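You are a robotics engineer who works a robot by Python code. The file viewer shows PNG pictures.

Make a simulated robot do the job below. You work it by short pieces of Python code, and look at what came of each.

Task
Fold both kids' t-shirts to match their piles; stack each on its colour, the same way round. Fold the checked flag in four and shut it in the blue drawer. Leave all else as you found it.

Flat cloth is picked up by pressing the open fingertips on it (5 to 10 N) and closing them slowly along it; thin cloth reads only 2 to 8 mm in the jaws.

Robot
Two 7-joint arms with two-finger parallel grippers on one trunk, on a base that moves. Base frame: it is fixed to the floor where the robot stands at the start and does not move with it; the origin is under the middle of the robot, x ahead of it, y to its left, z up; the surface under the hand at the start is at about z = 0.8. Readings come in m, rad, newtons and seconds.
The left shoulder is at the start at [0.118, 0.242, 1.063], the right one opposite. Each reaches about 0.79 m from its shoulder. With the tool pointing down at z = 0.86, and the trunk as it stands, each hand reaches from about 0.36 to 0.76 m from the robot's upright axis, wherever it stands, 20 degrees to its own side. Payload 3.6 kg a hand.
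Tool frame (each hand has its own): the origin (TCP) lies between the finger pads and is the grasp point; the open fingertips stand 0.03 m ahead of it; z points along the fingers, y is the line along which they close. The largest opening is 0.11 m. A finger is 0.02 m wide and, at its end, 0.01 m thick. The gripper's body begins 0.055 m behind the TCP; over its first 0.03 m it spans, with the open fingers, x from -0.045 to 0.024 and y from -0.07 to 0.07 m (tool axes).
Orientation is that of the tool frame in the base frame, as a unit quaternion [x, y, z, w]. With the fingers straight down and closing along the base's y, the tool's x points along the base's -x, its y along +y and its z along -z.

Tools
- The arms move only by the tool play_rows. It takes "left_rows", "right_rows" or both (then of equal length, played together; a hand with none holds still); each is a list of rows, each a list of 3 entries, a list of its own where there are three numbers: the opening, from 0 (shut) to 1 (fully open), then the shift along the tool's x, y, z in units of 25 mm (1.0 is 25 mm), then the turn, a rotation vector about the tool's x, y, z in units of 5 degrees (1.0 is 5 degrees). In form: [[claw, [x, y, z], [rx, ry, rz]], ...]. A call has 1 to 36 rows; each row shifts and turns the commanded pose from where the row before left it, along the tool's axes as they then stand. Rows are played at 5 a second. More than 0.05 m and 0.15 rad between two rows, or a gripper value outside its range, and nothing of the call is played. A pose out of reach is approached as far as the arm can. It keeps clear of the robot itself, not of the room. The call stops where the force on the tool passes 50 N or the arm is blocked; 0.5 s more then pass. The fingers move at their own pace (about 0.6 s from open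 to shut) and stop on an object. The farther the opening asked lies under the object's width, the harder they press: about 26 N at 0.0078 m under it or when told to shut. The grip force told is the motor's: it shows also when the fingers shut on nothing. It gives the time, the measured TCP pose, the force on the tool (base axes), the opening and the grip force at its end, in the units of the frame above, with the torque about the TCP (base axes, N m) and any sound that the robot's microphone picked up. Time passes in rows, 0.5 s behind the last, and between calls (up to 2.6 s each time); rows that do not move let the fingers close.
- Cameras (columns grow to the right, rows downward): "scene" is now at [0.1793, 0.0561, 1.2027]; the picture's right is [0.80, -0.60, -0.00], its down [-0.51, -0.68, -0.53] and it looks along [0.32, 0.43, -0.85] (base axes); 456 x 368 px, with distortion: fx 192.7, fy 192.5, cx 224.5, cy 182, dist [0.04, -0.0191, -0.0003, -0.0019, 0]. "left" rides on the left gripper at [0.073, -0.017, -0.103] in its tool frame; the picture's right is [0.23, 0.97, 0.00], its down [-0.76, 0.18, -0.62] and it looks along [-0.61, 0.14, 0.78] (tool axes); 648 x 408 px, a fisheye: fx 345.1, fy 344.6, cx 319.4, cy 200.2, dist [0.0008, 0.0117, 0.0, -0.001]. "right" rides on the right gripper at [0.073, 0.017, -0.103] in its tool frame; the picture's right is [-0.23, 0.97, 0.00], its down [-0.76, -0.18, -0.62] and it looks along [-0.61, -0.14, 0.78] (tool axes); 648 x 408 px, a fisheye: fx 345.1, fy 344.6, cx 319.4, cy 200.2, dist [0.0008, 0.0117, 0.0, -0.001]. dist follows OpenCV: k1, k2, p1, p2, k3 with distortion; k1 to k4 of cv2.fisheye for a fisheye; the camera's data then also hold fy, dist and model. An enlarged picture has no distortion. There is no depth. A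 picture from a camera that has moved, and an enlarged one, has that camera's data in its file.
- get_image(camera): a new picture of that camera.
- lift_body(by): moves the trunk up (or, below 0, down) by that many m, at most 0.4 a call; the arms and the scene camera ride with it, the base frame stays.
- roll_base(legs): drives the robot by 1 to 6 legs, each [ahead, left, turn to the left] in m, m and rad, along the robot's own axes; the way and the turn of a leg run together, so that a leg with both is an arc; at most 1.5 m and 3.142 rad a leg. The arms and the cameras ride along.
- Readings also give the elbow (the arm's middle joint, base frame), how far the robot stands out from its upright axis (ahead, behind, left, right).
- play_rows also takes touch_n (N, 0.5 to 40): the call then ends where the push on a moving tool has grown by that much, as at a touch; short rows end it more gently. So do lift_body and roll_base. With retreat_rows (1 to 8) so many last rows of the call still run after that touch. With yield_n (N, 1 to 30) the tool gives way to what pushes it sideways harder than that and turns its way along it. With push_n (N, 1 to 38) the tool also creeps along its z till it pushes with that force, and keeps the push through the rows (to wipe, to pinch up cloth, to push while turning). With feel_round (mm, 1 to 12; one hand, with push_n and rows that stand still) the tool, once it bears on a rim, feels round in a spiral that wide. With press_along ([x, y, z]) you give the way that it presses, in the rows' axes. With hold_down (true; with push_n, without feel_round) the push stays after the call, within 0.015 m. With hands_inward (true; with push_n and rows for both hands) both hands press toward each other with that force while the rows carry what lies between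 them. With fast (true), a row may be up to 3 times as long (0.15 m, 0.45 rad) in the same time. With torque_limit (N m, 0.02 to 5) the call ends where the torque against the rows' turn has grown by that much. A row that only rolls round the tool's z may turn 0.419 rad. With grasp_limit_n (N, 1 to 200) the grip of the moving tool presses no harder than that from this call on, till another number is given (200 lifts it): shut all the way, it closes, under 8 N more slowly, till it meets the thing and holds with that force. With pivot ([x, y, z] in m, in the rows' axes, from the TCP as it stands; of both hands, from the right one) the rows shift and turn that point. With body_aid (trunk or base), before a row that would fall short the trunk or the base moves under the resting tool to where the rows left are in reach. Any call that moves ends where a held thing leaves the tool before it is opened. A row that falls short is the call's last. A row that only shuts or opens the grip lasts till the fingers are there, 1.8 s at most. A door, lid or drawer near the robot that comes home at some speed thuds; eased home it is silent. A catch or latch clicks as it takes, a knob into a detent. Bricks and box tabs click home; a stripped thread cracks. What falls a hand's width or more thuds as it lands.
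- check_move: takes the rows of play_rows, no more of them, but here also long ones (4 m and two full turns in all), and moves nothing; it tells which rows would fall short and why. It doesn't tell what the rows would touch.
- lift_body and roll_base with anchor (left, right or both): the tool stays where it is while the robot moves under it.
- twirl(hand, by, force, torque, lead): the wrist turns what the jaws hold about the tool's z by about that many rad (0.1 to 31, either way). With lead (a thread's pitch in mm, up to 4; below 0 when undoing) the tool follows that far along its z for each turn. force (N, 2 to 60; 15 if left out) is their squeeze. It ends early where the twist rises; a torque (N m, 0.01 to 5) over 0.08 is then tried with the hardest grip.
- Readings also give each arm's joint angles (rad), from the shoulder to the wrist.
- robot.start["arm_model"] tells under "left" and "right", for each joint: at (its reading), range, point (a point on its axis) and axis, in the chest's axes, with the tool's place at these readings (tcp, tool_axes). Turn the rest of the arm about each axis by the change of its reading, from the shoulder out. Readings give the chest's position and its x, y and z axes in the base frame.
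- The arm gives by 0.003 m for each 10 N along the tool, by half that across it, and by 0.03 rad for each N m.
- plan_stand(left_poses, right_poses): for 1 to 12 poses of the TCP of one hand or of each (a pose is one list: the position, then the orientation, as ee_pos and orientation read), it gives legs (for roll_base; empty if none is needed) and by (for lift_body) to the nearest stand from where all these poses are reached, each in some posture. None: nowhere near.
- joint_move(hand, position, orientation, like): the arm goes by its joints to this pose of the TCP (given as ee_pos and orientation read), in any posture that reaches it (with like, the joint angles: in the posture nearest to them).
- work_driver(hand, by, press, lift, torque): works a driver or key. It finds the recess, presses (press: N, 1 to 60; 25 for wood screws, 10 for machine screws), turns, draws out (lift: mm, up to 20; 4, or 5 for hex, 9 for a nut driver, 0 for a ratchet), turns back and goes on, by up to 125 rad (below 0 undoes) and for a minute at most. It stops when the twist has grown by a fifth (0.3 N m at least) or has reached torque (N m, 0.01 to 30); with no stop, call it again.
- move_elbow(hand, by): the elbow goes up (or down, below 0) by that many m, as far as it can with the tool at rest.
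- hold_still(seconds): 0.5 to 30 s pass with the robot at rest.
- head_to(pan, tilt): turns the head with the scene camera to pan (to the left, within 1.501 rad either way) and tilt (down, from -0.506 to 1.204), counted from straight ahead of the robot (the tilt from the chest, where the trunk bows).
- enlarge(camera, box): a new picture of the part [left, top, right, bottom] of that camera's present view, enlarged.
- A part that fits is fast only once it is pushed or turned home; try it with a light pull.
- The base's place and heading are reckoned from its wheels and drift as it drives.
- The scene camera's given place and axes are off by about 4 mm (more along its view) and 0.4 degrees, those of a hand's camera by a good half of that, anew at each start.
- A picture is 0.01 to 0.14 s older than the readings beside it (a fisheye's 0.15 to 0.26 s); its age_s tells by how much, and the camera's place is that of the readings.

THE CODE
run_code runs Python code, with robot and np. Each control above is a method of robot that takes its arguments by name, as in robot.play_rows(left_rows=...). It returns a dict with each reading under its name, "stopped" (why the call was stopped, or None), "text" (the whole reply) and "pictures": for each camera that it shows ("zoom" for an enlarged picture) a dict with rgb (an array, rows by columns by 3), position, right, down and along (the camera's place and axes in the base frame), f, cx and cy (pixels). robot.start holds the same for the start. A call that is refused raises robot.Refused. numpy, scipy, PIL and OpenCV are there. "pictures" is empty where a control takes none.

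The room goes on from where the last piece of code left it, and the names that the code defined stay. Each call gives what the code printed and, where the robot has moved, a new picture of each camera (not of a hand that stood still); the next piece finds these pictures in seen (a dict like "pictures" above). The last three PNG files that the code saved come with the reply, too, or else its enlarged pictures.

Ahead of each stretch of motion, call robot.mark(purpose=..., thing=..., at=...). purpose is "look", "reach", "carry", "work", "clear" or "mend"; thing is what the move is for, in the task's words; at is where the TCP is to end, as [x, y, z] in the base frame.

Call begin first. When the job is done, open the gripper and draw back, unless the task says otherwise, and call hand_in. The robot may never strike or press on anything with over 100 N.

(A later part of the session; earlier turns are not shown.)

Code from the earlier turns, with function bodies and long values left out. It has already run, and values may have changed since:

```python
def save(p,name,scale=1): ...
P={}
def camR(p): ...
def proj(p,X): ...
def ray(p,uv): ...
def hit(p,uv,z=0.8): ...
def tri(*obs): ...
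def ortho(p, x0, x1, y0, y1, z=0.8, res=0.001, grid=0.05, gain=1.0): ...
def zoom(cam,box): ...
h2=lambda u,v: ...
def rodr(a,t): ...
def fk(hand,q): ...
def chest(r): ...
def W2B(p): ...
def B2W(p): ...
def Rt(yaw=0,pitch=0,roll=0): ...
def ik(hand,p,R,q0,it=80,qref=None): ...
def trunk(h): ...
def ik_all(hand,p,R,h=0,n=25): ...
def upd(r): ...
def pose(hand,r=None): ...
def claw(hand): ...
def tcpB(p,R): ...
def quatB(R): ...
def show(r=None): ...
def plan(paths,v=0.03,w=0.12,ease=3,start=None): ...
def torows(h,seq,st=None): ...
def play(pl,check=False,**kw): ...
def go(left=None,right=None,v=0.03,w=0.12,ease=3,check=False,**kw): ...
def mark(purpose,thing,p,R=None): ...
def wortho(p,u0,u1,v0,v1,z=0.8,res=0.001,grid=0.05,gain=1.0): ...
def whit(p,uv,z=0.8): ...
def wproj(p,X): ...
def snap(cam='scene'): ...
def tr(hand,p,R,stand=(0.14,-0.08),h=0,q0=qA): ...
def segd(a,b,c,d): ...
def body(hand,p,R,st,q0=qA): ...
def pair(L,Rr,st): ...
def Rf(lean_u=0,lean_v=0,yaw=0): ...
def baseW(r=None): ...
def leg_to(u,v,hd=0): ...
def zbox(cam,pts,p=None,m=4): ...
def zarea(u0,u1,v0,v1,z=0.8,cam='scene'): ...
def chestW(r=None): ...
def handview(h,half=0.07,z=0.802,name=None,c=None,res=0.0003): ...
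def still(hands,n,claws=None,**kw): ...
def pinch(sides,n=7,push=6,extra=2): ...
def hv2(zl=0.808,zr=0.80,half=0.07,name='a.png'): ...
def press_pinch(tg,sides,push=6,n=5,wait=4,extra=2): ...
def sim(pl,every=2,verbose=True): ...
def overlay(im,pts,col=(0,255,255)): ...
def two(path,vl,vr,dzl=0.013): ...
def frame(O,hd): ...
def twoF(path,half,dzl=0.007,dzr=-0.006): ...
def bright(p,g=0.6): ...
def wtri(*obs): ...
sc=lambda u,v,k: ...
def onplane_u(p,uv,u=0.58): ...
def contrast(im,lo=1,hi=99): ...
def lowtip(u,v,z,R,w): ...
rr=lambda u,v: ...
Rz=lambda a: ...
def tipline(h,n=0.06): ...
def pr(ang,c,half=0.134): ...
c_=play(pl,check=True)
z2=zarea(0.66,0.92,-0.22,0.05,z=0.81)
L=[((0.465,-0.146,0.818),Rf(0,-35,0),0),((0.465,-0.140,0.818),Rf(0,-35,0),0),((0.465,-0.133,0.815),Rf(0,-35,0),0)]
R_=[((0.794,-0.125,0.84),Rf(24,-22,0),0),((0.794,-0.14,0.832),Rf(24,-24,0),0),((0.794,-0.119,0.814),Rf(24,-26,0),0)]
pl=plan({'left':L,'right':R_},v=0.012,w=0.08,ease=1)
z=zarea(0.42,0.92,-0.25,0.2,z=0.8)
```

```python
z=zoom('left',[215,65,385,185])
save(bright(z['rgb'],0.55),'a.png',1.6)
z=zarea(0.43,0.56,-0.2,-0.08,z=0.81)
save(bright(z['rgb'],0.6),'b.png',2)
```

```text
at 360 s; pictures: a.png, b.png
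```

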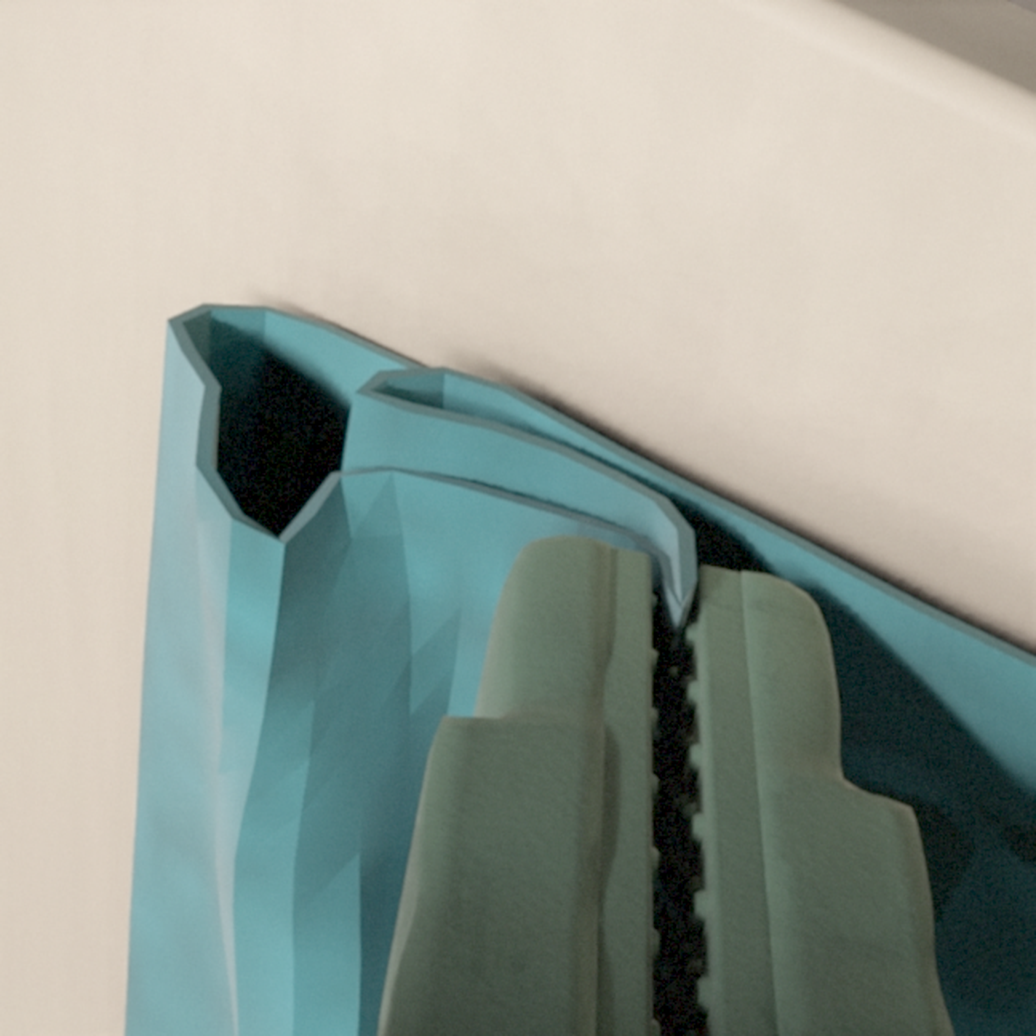

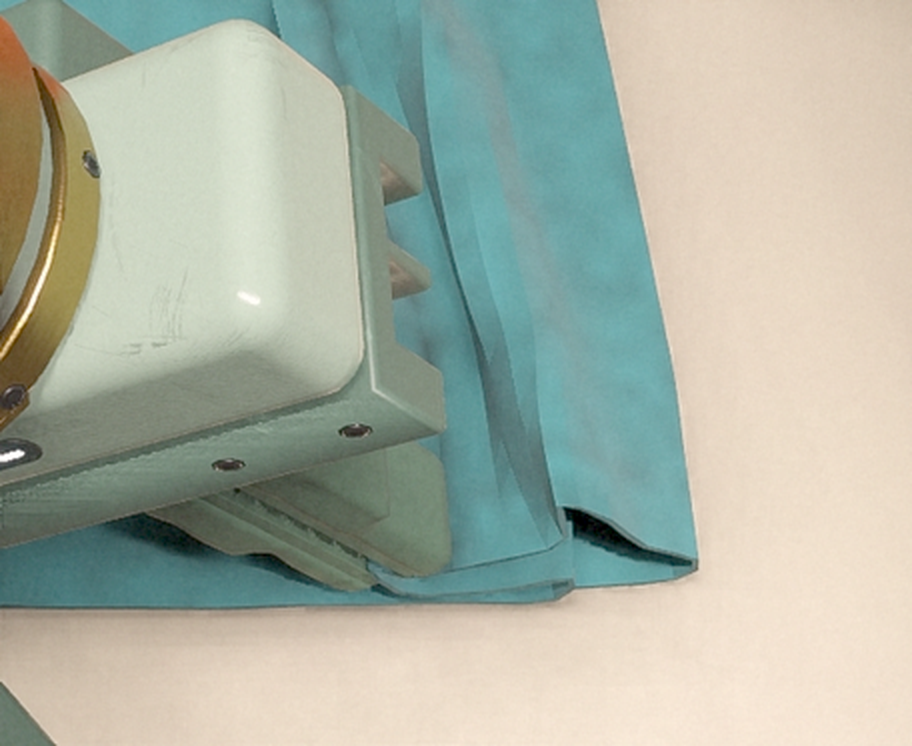

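```python
L=[((0.465,-0.125,0.817),Rf(0,-35,0),0),((0.465,-0.117,0.817),Rf(0,-35,0),0),((0.465,-0.110,0.815),Rf(0,-35,0),0)]
R_=[((0.794,-0.134,0.83),Rf(24,-26,0),0),((0.794,-0.143,0.824),Rf(24,-26,0),0),((0.794,-0.130,0.814),Rf(24,-26,0),0)]
pl=plan({'left':L,'right':R_},v=0.010,w=0.08,ease=1)
sim(pl,every=1)
mark('work','teal t-shirt',R_[-1][0],R_[-1][1])
r=play(pl); show()
z=zarea(0.42,0.92,-0.25,0.2,z=0.8); P['z35']=z
save(wortho(z,0.42,0.92,-0.25,0.2,z=0.806,res=0.0005,gain=1.5),'a.png')
```

```text
{'e': 0.0, 'cl': 0.104, 'mg': 0.122, 'reach': 0.555} {'left': array([ 1.81,  0.56, -1.8 ,  2.39,  1.41, -0.99,  2.22]), 'right': array([ 1.92, -0.1 , -1.95,  1.02,  1.81, -1.79,  1.63])} low elbows {'left': array([0.53, 0.27, 1.04]), 'right': array([ 0.54, -0.27,  1.07])}
t 361.8 stopped None base [0.1325, -0.0608, 0.159] chest [0.2289, -0.0458, 1.065]
  left tip [ 0.465 -0.11   0.815] z [-0.   -0.58 -0.82] x [-1. -0.  0.] w 0.0024 gf 26.1 F [0.5, -0.2, 0.3] q [ 1.81  0.56 -1.79  2.4   1.41 -0.99  2.22] el [0.52 0.3  1.04]
  right tip [ 0.793 -0.13   0.814] z [ 0.41 -0.4  -0.82] x [-0.91 -0.18 -0.36] w 0.0045 gf 26.2 F [-0.7, 0.1, -1.0] q [ 1.92 -0.1  -1.94  1.02  1.8  -1.8   1.63] el [ 0.54 -0.27  1.07]
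  >> ["left joints allow a turn about the tool's z of: [6.283, -0.698]", "right joints allow a turn about the tool's z of: [1.396, -4.538]"]
at 363 s; pictures: scene, right, left, a.png
```

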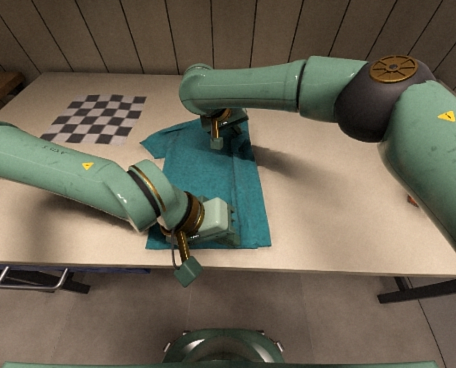

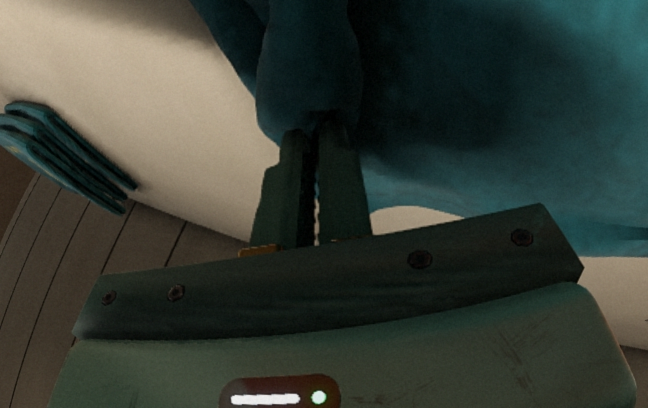

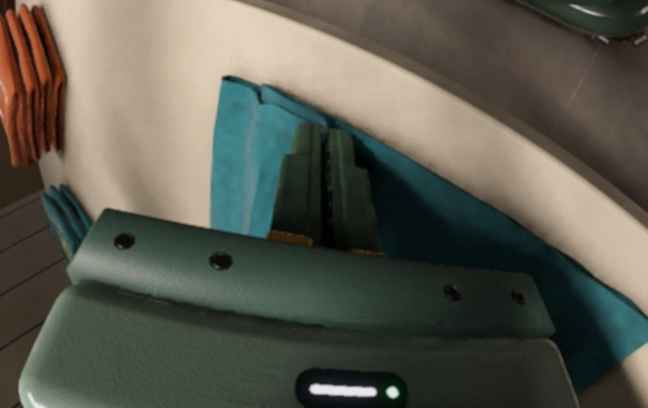

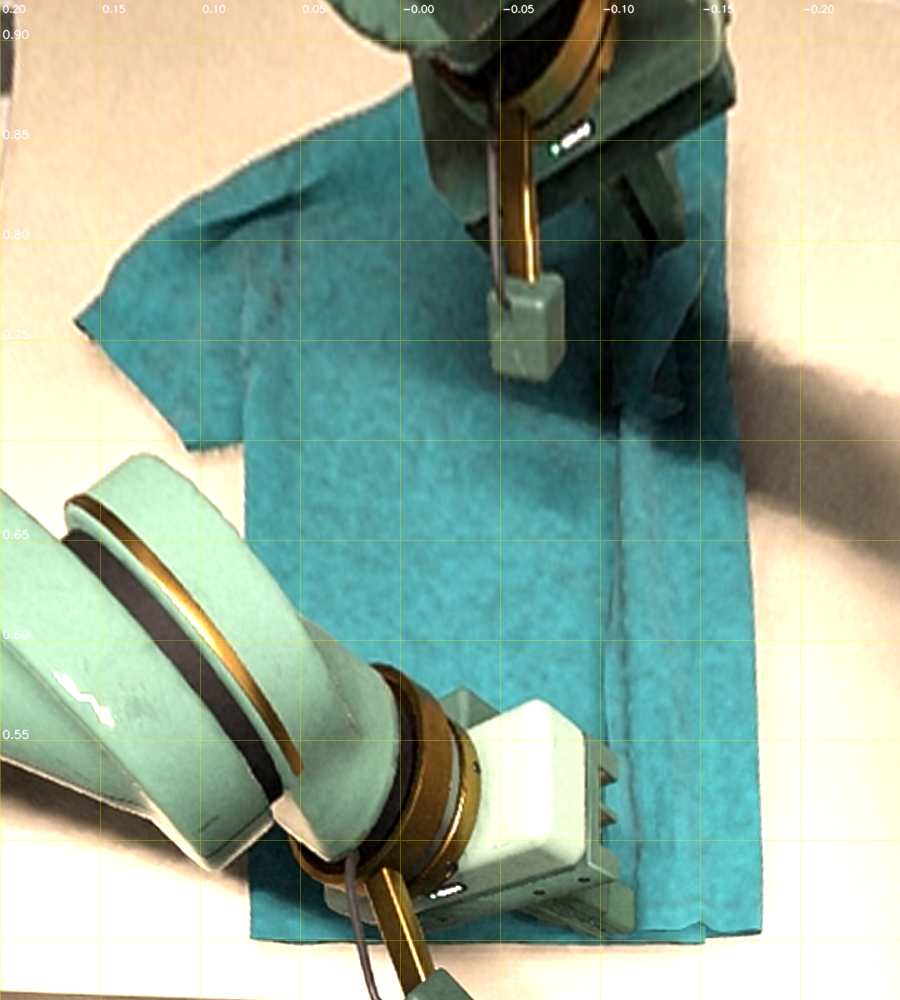

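```python
c1=0.016/0.11; c2=0.02/0.11; c=0.037/0.11
pa=plan({'left':[((0.465,-0.099,0.816),Rf(0,-35,0),0)],'right':[((0.793,-0.13,0.815),Rf(24,-26,0),0)]},v=0.006,ease=0)
op={'left':[((0.465,-0.099,0.819),Rf(0,-35,0),c1)]*3,'right':[((0.793,-0.13,0.818),Rf(24,-26,0),c2)]*3}
L=[((0.465,-0.075,0.835),Rf(0,-33,0),c1),((0.50,-0.01,0.87),Rf(3,-22,0),c1),((0.64,0.10,0.88),Rf(14,-6,0),c),((0.745,0.128,0.845),Rf(20,0,0),c)]
R_=[((0.785,-0.112,0.845),Rf(24,-24,0),c2),((0.785,-0.125,0.875),Rf(22,-16,0),c2),((0.79,-0.165,0.875),Rf(20,-6,0),0.05),((0.79,-0.19,0.86),Rf(18,0,0),0)]
pb=plan({'left':L,'right':R_},v=0.024,w=0.1,ease=2,start={h:op[h][-1] for h in op})
pl={h:pa[h]+op[h]+pb[h] for h in pa}
sim(pl,every=1); c_=play(pl,check=True)
if 'every row' in c_['text']:
    mark('clear','teal t-shirt',R_[-1][0],R_[-1][1])
    r=play(pl); show()
    z=zarea(0.42,0.92,-0.25,0.2,z=0.8); P['z36']=z
    save(wortho(z,0.42,0.92,-0.25,0.2,z=0.806,res=0.0005,gain=1.5),'a.png')
    save(handview('right',0.10,z=0.805,c=(0.79,-0.13)),'b.png')
    save(handview('left',0.08,z=0.806,c=(0.77,0.11)),'c.png')
```

```text
{'e': 0.0, 'cl': 0.115, 'mg': 0.038, 'reach': 0.552} {'left': array([ 2.07,  0.73, -1.9 ,  1.74,  1.79, -1.4 ,  1.46]), 'right': array([ 1.95,  0.36, -1.7 ,  1.35,  1.89, -1.58,  1.48])} low elbows {'left': array([0.52, 0.3 , 1.04]), 'right': array([ 0.54, -0.27,  1.07])}
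check 25 rows: every row is in reach
t 371.6 stopped None base [0.1325, -0.0608, 0.159] chest [0.229, -0.0462, 1.0646]
  left tip [0.746 0.126 0.846] z [ 0.35  0.   -0.94] x [-0.94  0.   -0.35] w 0.0372 gf 0.0 F [0.6, 0.1, 0.2] q [ 2.07  0.74 -1.88  1.74  1.79 -1.41  1.47] el [0.49 0.34 1.1 ]
  right tip [ 0.791 -0.189  0.86 ] z [ 0.31 -0.   -0.95] x [-0.95 -0.   -0.31] w 0.0 gf 19.8 F [0.1, -0.4, -0.5] q [ 1.96  0.36 -1.72  1.35  1.89 -1.57  1.48] el [ 0.54 -0.41  1.09]
  >> ["left joints allow a turn about the tool's z of: [4.538, -1.571]", "right joints allow a turn about the tool's z of: [1.571, -4.538]"]
at 372 s; pictures: scene, right, left, a.png, b.png, c.png
```

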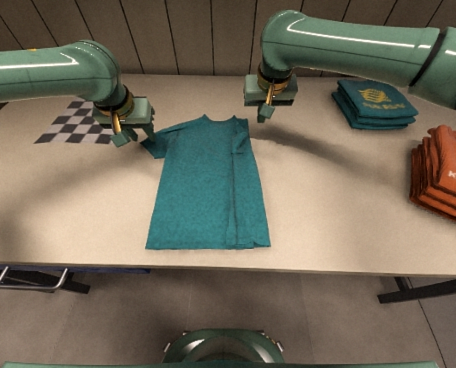

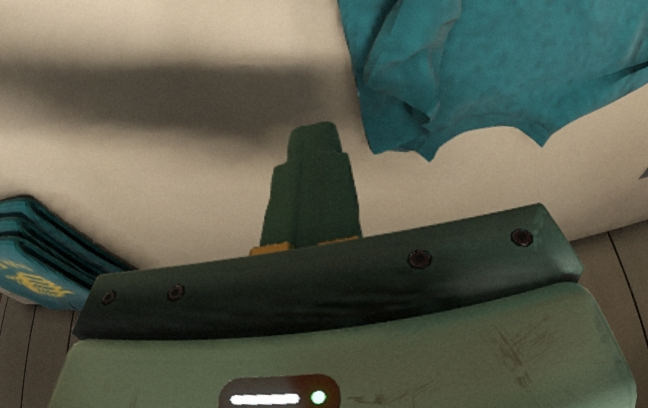

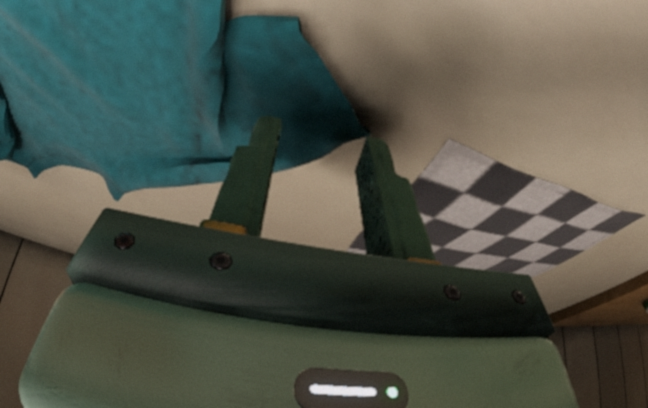

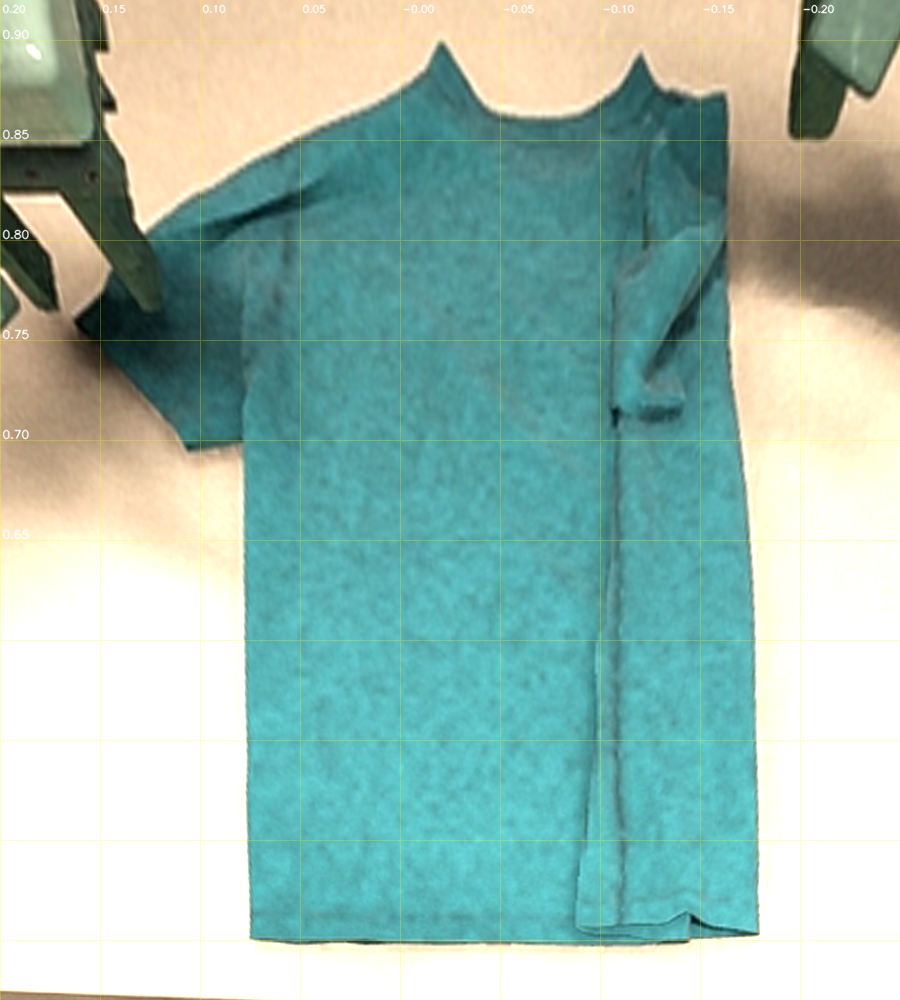

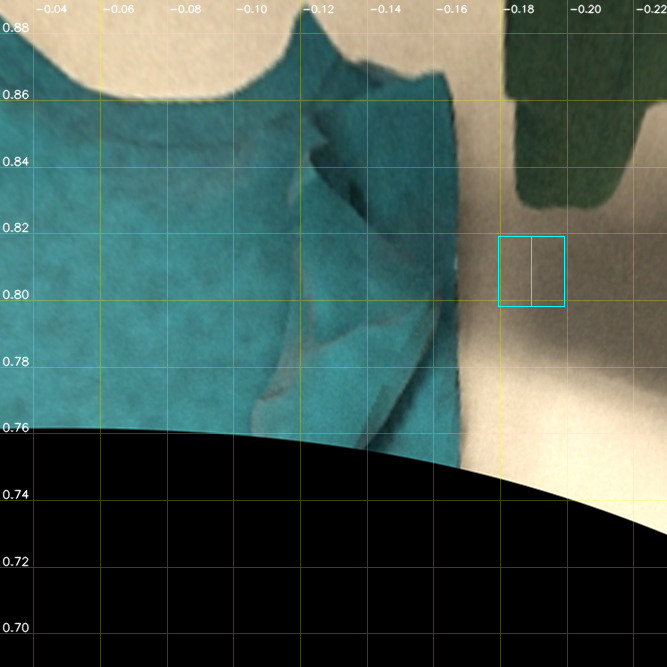

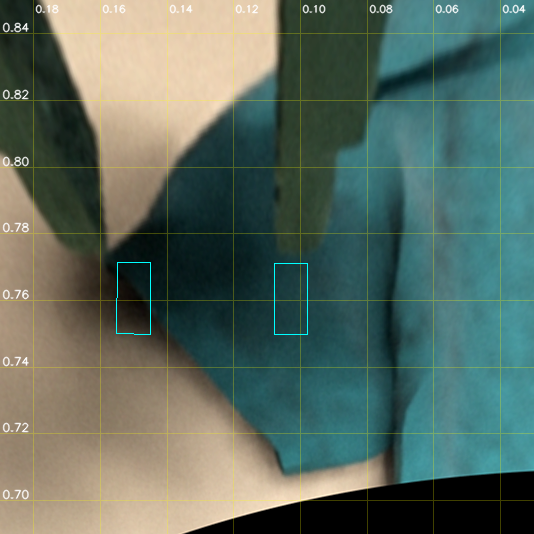

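```python
zs=zarea(0.69,0.9,-0.2,-0.06,z=0.81); P['z37']=zs
zr=zoom('right',[325,0,485,170]); P['zr37']=zr
zl=zoom('left',[0,60,110,200]); 
print(zs['rgb'].shape,zr['rgb'].shape)
save(bright(zs['rgb'],0.65),'a.png',2); save(bright(zr['rgb'],0.6),'b.png',1.4)
```

```text
(373, 456, 3) (648, 648, 3)
at 372 s; pictures: a.png, b.png
```

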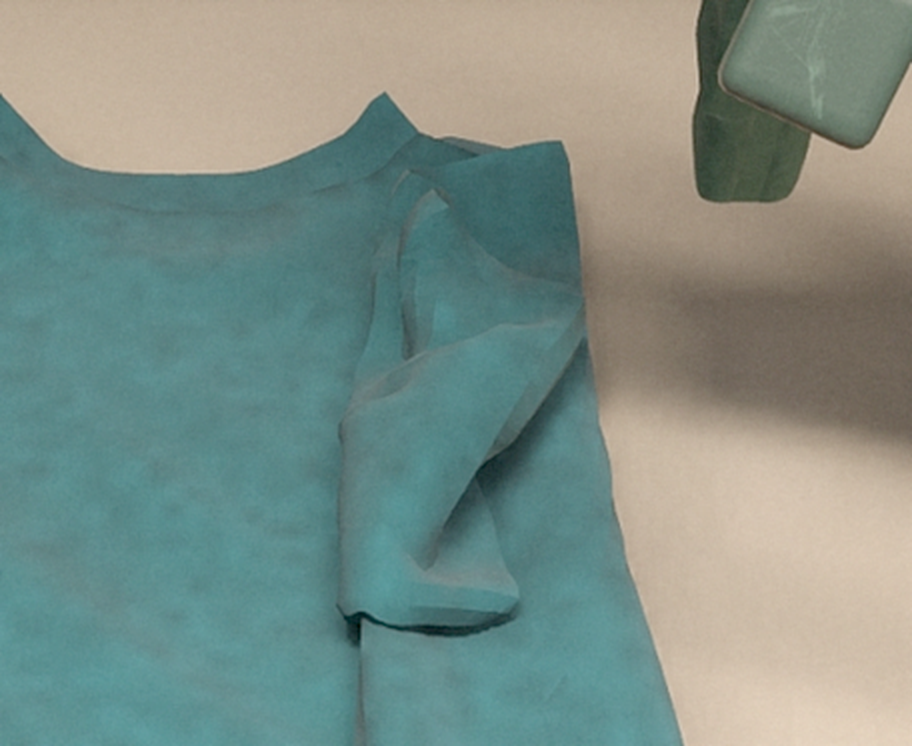

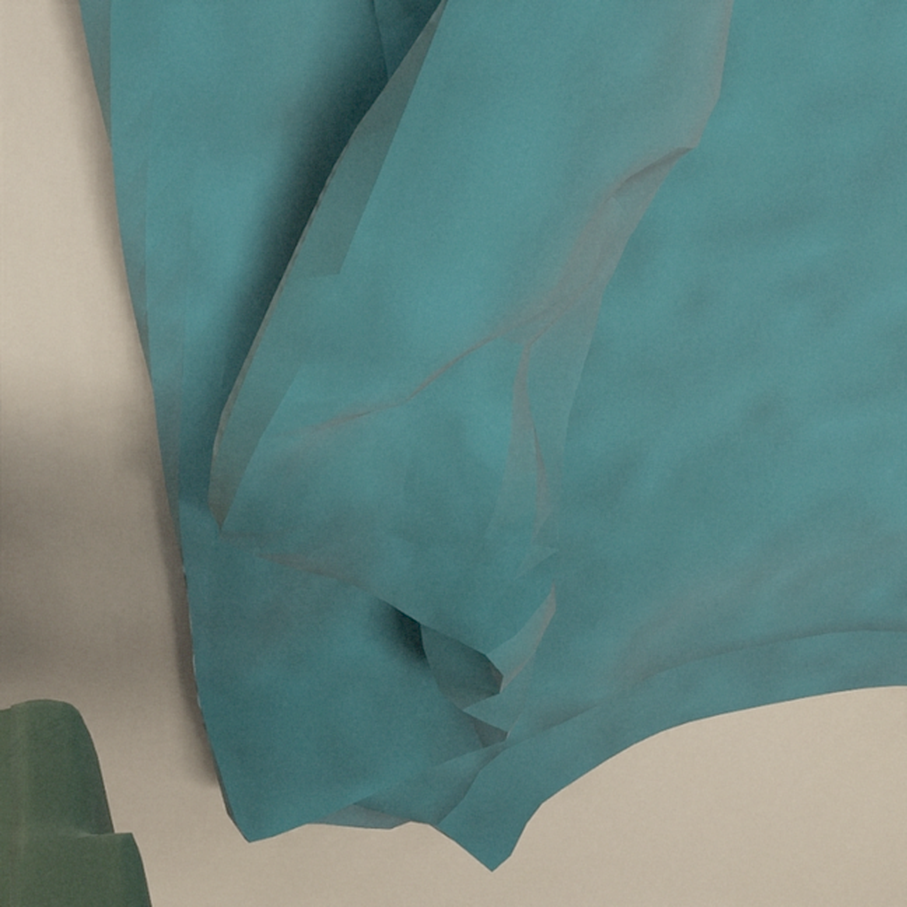

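```python
for n,a,b in [('tip',(585,312),(222,530)),('lump',(435,190),(505,670)),('crease top',(563,142),(250,840)),('fold corner',(345,405),(695,148)),('collar',(385,93),(492,870)),('ridge',(412,358),(510,335))]:
    print(n,wtri((zs,np.array(a)/2),(zr,np.array(b)/1.4)))
```

```text
tip (array([ 0.795, -0.162,  0.818]), [array([-0.1, -0.1]), array([-0.4, -0.1])])
lump (array([ 0.817, -0.129,  0.832]), [array([1.7, 4.3]), array([6.3, 9.7])])
crease top (array([ 0.859, -0.162,  0.815]), [array([0.8, 2.2]), array([2.6, 4.2])])
fold corner (array([ 0.767, -0.109,  0.815]), [array([2.7, 3.4]), array([9.7, 8.9])])
collar (array([ 0.889, -0.121,  0.807]), [array([0.3, 2.5]), array([1.4, 4.7])])
ridge (array([ 0.785, -0.125,  0.811]), [array([3.4, 4.2]), array([11.2,  9.5])])
at 372 s; pictures: none, as the robot has not moved
```

```python
Rs=Rt(-22,0,6); p0=np.array([0.745,-0.154,0.806])
mark('reach','teal t-shirt',p0,Rs)
r=go(right=[((0.755,-0.175,0.835),Rf(6,3,-15),0),((0.745,-0.158,0.814),Rs,0)],v=0.016,w=0.1,ease=2); 
save(handview('right',0.06,z=0.806,res=0.0002),'b.png')
show()
```

```text
t 373.6 stopped None base [0.1325, -0.0608, 0.159] chest [0.2291, -0.046, 1.0646]
  left tip [0.746 0.127 0.846] z [ 0.35  0.   -0.94] x [-0.94  0.   -0.35] w 0.0372 gf 0.1 F [0.6, 0.2, 0.1] q [ 2.07  0.74 -1.88  1.74  1.79 -1.41  1.47] el [0.49 0.34 1.1 ]
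  right tip [ 0.745 -0.158  0.814] z [ 0.04  0.1  -0.99] x [-0.93  0.38  0.01] w 0.0 gf 20.3 F [0.5, -0.1, -0.1] q [ 1.9   0.3  -1.74  1.24  2.17 -1.6   1.78] el [ 0.54 -0.39  1.07]
  >> ["right joints allow a turn about the tool's z of: [1.745, -5.061]"]
at 374 s; pictures: scene, right, b.png
```

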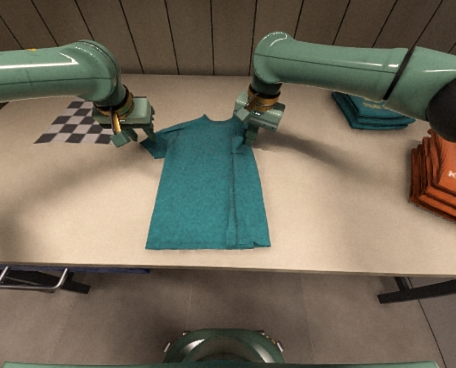

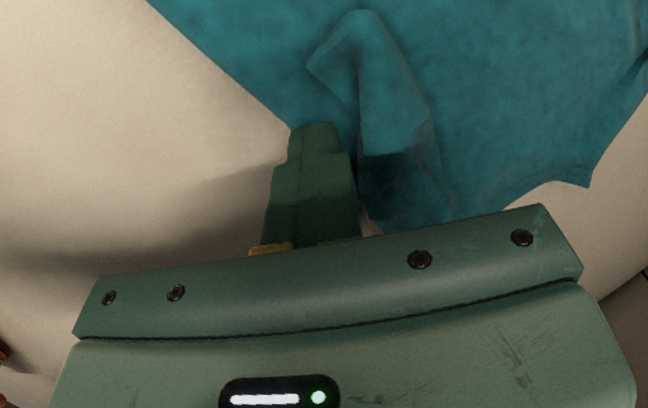

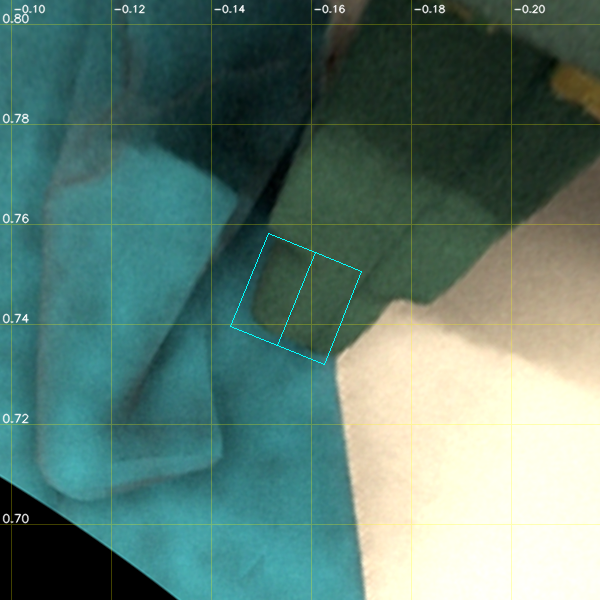

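```python
p0=np.array([0.746,-0.153,0.804]); y=Rs[:,1]
pa=plan({'right':[(p0,Rs,0)]},v=0.005,ease=0)['right']
seq=pa+[pa[-1]]*5+[(p0+y*w/2,Rs,w/0.11) for w in list(np.linspace(0,0.105,15)[1:])]
seq+=[seq[-1]]
sim({'right':seq})
mark('work','teal t-shirt',seq[-1][0],Rs)
r=play({'right':seq},push_n=5); show()
z=zarea(0.66,0.92,-0.22,0.05,z=0.81); P['z38']=z
save(bright(z['rgb'],0.6),'a.png',2)
```

```text
{'e': 0.0, 'cl': 0.095, 'mg': 0.484, 'reach': 0.559} {'left': array([ 2.06,  0.73, -1.88,  1.74,  1.79, -1.41,  1.47]), 'right': array([ 1.86,  0.08, -1.72,  0.96,  2.19, -1.62,  1.73])} low elbows {'left': array([0.49, 0.34, 1.1 ]), 'right': array([ 0.55, -0.32,  1.06])}
t 378.5 stopped None base [0.1325, -0.0608, 0.159] chest [0.2292, -0.0461, 1.0645]
  left tip [0.746 0.126 0.846] z [ 0.35  0.   -0.94] x [-0.94  0.   -0.35] w 0.0372 gf 0.2 F [0.4, -0.2, -0.1] q [ 2.07  0.74 -1.88  1.74  1.79 -1.41  1.47] el [0.49 0.34 1.1 ]
  right tip [ 0.766 -0.104  0.804] z [ 0.04  0.09 -1.  ] x [-0.93  0.38  0.  ] w 0.1053 gf 0.1 F [0.2, -0.7, 0.0] q [ 1.85  0.08 -1.72  0.95  2.17 -1.62  1.73] el [ 0.55 -0.32  1.06]
  >> ["right joints allow a turn about the tool's z of: [1.571, -4.887]"]
at 379 s; pictures: scene, right, a.png
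```

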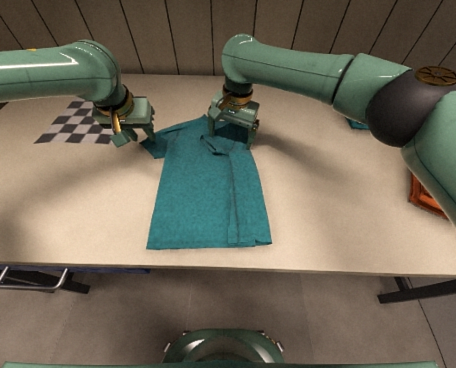

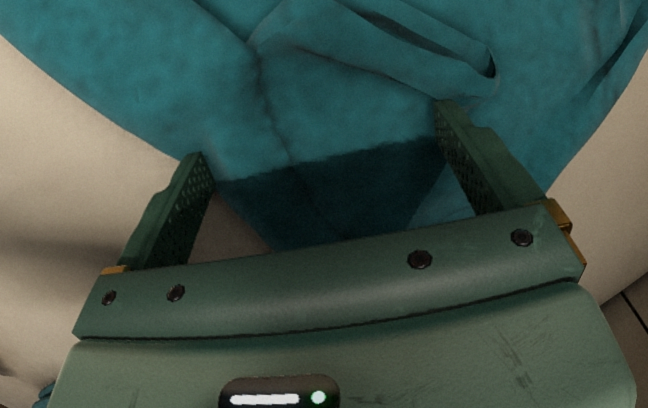

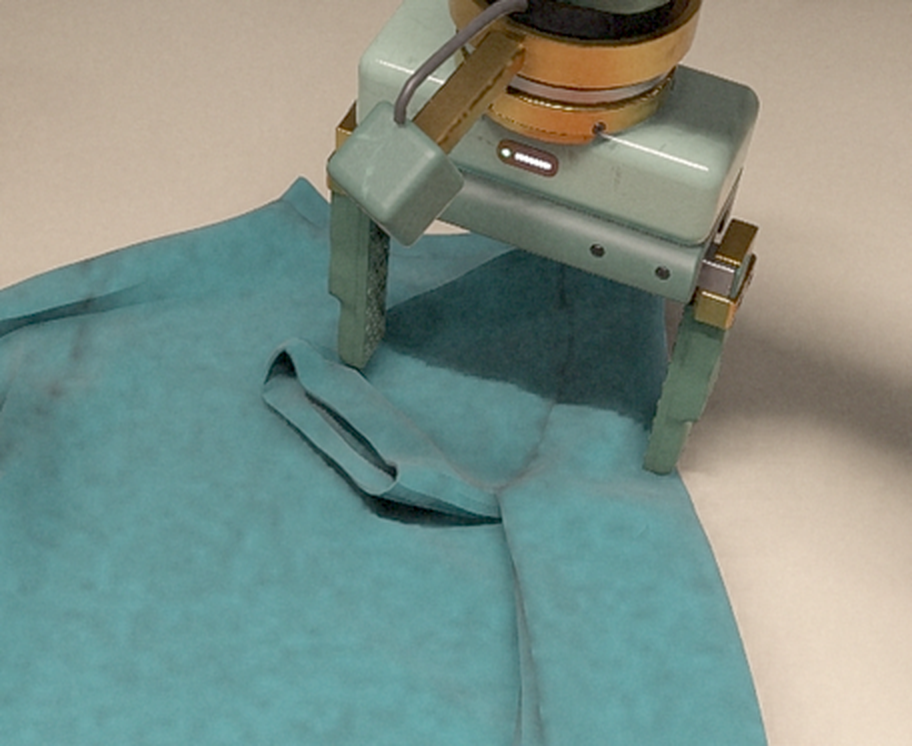

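```python
p,R=pose('right'); w=0.105; inner=p+R[:,1]*(w/2+0.005); print(inner)
def at_inner(q,R,w): return np.array(q)-R[:,1]*(w/2+0.005)
R1=Rt(-18,0,-3); R2=Rt(-10,0,-4); c=0.040/0.11
R_=[(at_inner(inner+[-0.004,0.003,0.0],R1,w),R1,w/0.11),(at_inner((0.742,-0.022,inner[2]),R2,w),R2,w/0.11),((0.68,-0.05,0.845),Rt(-5),0.7),((0.53,0.025,0.85),Rt(0),c),((0.465,0.044,0.828),Rt(0),c)]
pl=plan({'right':R_},v=0.018,w=0.08,ease=2)
sim(pl,every=1); c_=play(pl,check=True)
if 'every row' in c_['text']:
    mark('reach','teal t-shirt',R_[-1][0],R_[-1][1])
    r=play(pl); show()
    save(handview('right',0.07,z=0.80),'b.png')
    save(handview('left',0.13,z=0.806,c=(0.78,0.04),res=0.0003),'c.png')
    z=zarea(0.42,0.92,-0.25,0.2,z=0.8); P['z39']=z
    save(wortho(z,0.42,0.92,-0.25,0.2,z=0.806,res=0.0005,gain=1.5),'a.png')
```

```text
[ 0.788 -0.051  0.809]
{'e': 0.0, 'cl': 0.009, 'mg': 0.177, 'reach': 0.582} {'left': array([ 2.06,  0.73, -1.88,  1.74,  1.79, -1.41,  1.47]), 'right': array([ 2.06, -0.22, -1.75,  1.72,  2.21, -1.57,  2.36])} low elbows {'left': array([0.49, 0.34, 1.1 ]), 'right': array([ 0.55, -0.32,  1.06])}
check 24 rows: every row is in reach
t 383.9 stopped None base [0.1325, -0.0608, 0.159] chest [0.229, -0.046, 1.0646]
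  left tip [0.746 0.127 0.846] z [ 0.35  0.   -0.94] x [-0.94  0.   -0.35] w 0.0372 gf 0.0 F [0.4, 0.1, -0.1] q [ 2.07  0.74 -1.88  1.74  1.79 -1.41  1.47] el [0.49 0.34 1.1 ]
  right tip [0.464 0.044 0.828] z [ 0.01  0.01 -1.  ] x [-1.    0.   -0.01] w 0.0402 gf 0.1 F [0.5, 0.2, -0.1] q [ 2.07 -0.22 -1.76  1.74  2.2  -1.55  2.37] el [ 0.53 -0.23  1.12]
  >> ["right joints allow a turn about the tool's z of: [1.047, -6.109]"]
at 384 s; pictures: scene, right, b.png, c.png, a.png
```

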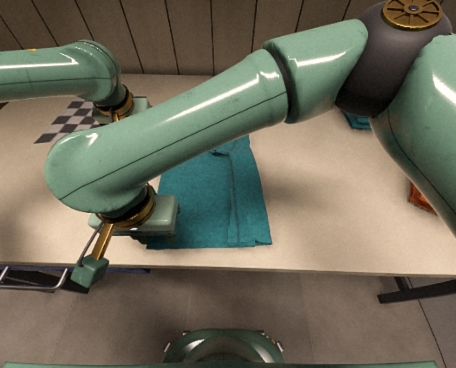

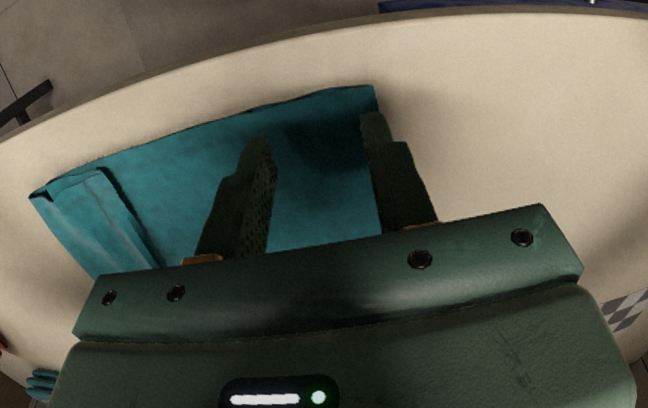

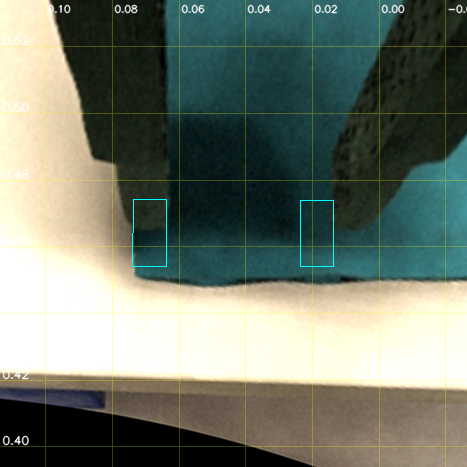

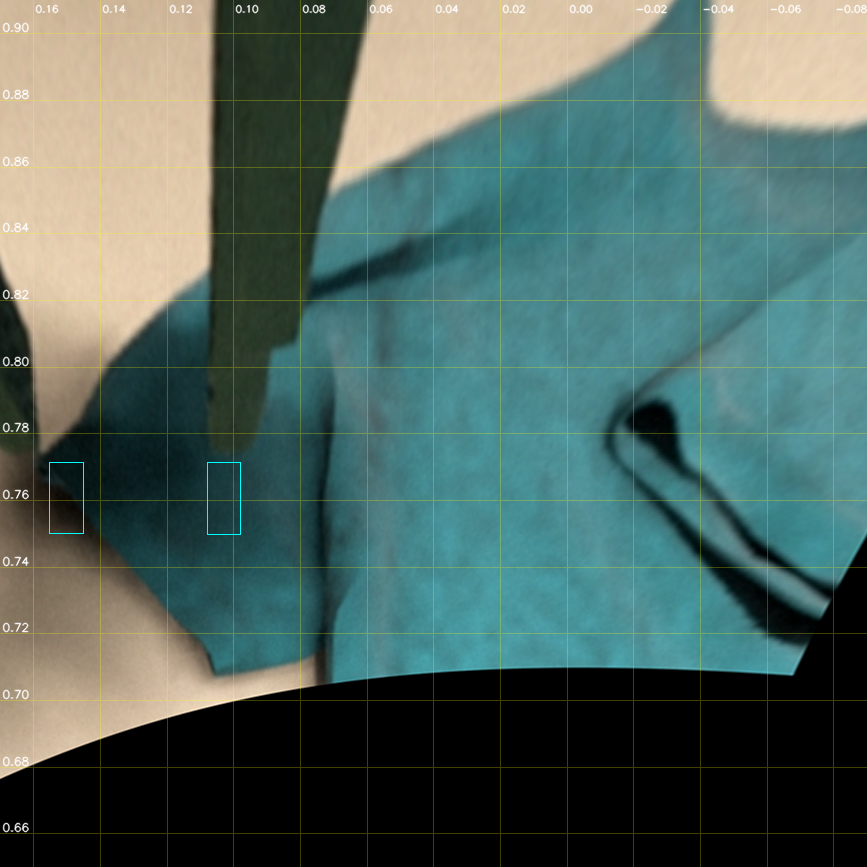

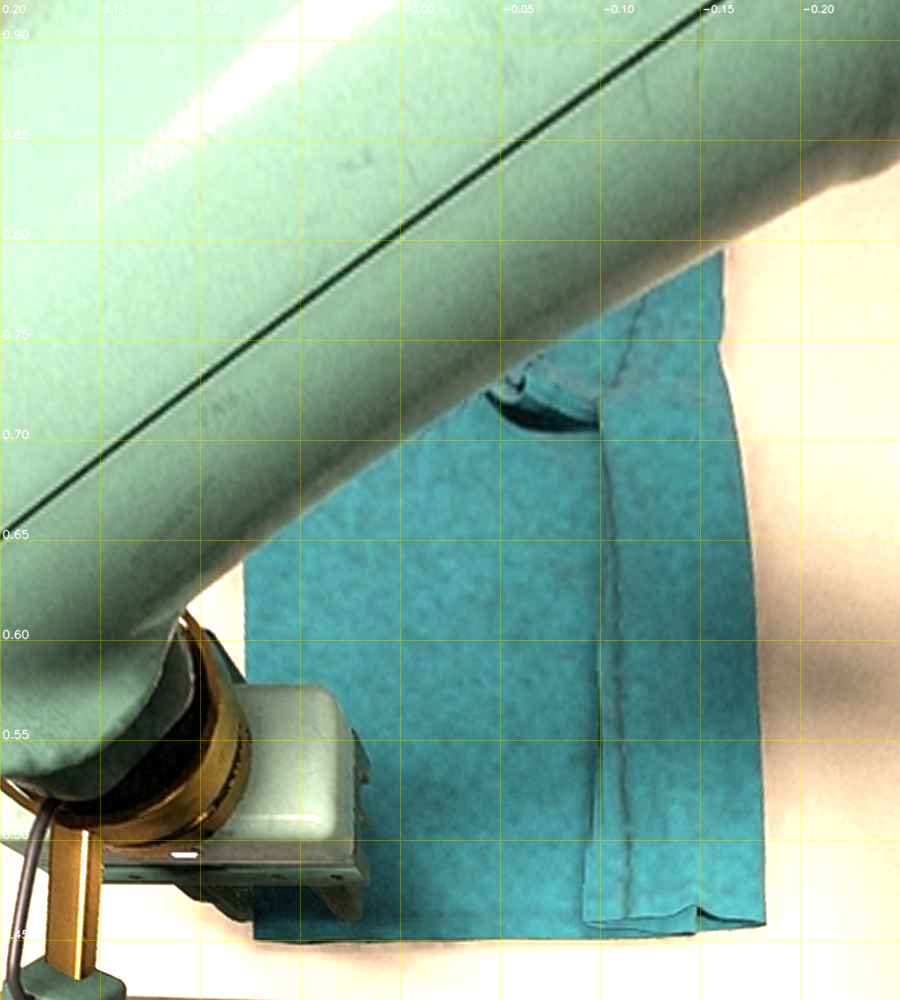

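```python
cl=0.037/0.11; cr=0.036/0.11
mark('reach','teal t-shirt',(0.788,0.114,0.806),Rf(22,0,0))
r=go(left=[((0.775,0.118,0.83),Rf(22,0,0),cl),((0.784,0.114,0.817),Rf(22,0,0),cl)],right=[((0.463,0.044,0.816),Rf(0,0,0),cr),((0.463,0.044,0.807),Rf(0,0,0),cr)],v=0.012,ease=1)
r=press_pinch({'left':((0.787,0.114,0.811),Rf(22,0,0)),'right':((0.463,0.044,0.801),Rf(0,0,0))},{'left':-1,'right':-1},n=7,wait=7,push=7)
show()
hv2(0.806,0.80,half=0.06,name='a.png')
```

```text
t 389.3 stopped None base [0.1325, -0.0608, 0.159] chest [0.2282, -0.0461, 1.0645]
  left tip [0.788 0.098 0.81 ] z [ 0.38  0.   -0.92] x [-0.92  0.01 -0.38] w 0.0039 gf 4.8 F [1.3, 1.2, 6.3] q [ 1.95  0.59 -1.86  1.54  1.68 -1.32  1.42] el [0.51 0.31 1.08]
  right tip [0.464 0.029 0.799] z [-0.    0.01 -1.  ] x [-1. -0.  0.] w 0.0045 gf 7.6 F [-0.4, 1.6, 9.2] q [ 2.02 -0.19 -1.82  1.78  2.11 -1.5   2.37] el [ 0.53 -0.24  1.1 ]
  >> ["left joints allow a turn about the tool's z of: [4.363, -1.571]", "right joints allow a turn about the tool's z of: [1.047, -5.934]"]
at 390 s; pictures: scene, right, left, a.png
```

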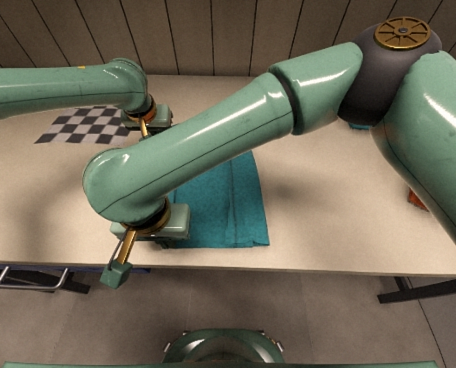

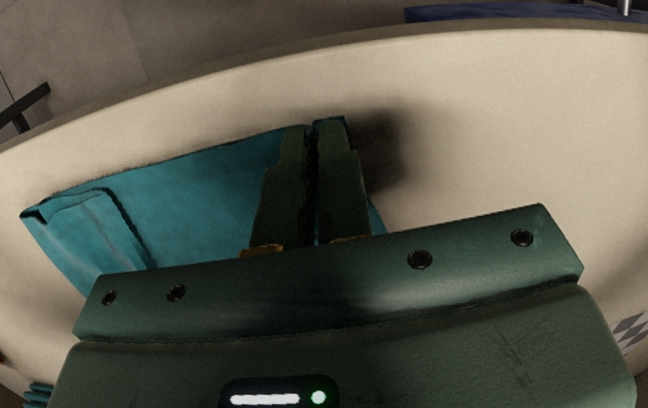

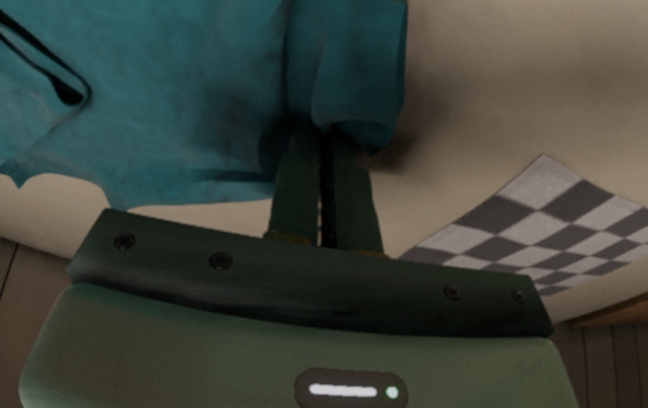

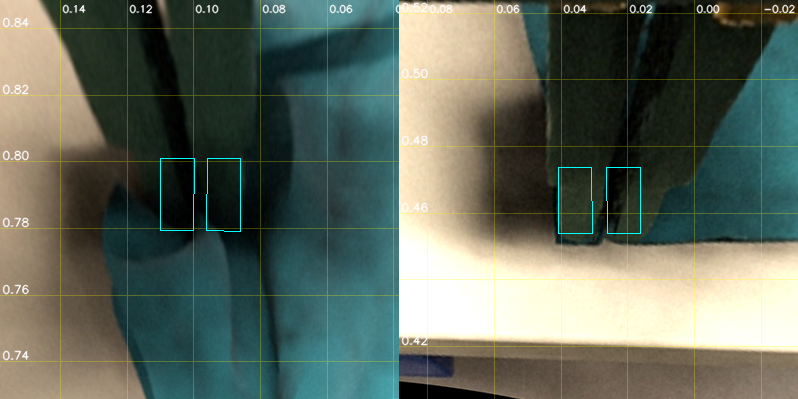

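```python
R_=[((0.464,0.020,0.814),Rf(0,4,0),0),((0.464,-0.003,0.827),Rf(0,15,0),0),((0.464,-0.024,0.818),Rf(0,28,0),0),((0.464,-0.036,0.810),Rf(0,35,0),0)]
L=[((0.788,0.072,0.846),Rf(22,3,0),0),((0.788,0.022,0.877),Rf(22,11,0),0),((0.788,-0.02,0.852),Rf(23,20,0),0),((0.788,-0.05,0.826),Rf(24,26,0),0)]
pl=plan({'left':L,'right':R_},v=0.014,w=0.08,ease=2)
sim(pl,every=1); c_=play(pl,check=True)
if 'every row' in c_['text']:
    mark('work','teal t-shirt',L[-1][0],L[-1][1])
    r=play(pl); show()
    z=zarea(0.42,0.92,-0.25,0.12,z=0.8); P['z40']=z
    save(wortho(z,0.42,0.92,-0.25,0.12,z=0.806,res=0.0005,gain=1.5),'a.png')
    z=zoom('right',[250,60,420,180]); save(bright(z['rgb'],0.55),'b.png',1.2)
```

```text
{'e': 0.0, 'cl': 0.111, 'mg': 0.178, 'reach': 0.55} {'left': array([ 1.99, -0.12, -2.02,  1.04,  1.9 , -1.76,  1.65]), 'right': array([ 1.7 ,  0.48, -1.7 ,  2.34,  1.42, -1.1 ,  2.24])} low elbows {'left': array([0.51, 0.3 , 1.08]), 'right': array([ 0.52, -0.45,  1.01])}
check 16 rows: every row is in reach
t 393.6 stopped None base [0.1325, -0.0608, 0.159] chest [0.2291, -0.0463, 1.0643]
  left tip [ 0.789 -0.05   0.822] z [ 0.4   0.4  -0.82] x [-0.92  0.18 -0.36] w 0.0036 gf 4.3 F [0.4, -0.1, 0.2] q [ 1.97 -0.12 -2.01  1.03  1.89 -1.77  1.65] el [0.54 0.09 1.08]
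  right tip [ 0.464 -0.036  0.808] z [ 0.    0.57 -0.82] x [-1. -0. -0.] w 0.0042 gf 7.6 F [1.6, -0.4, 2.4] q [ 1.72  0.47 -1.72  2.34  1.42 -1.09  2.25] el [ 0.52 -0.44  1.02]
  >> ["left joints allow a turn about the tool's z of: [4.712, -1.571]", "right joints allow a turn about the tool's z of: [0.698, -6.283]"]
at 394 s; pictures: scene, right, left, a.png, b.png
```

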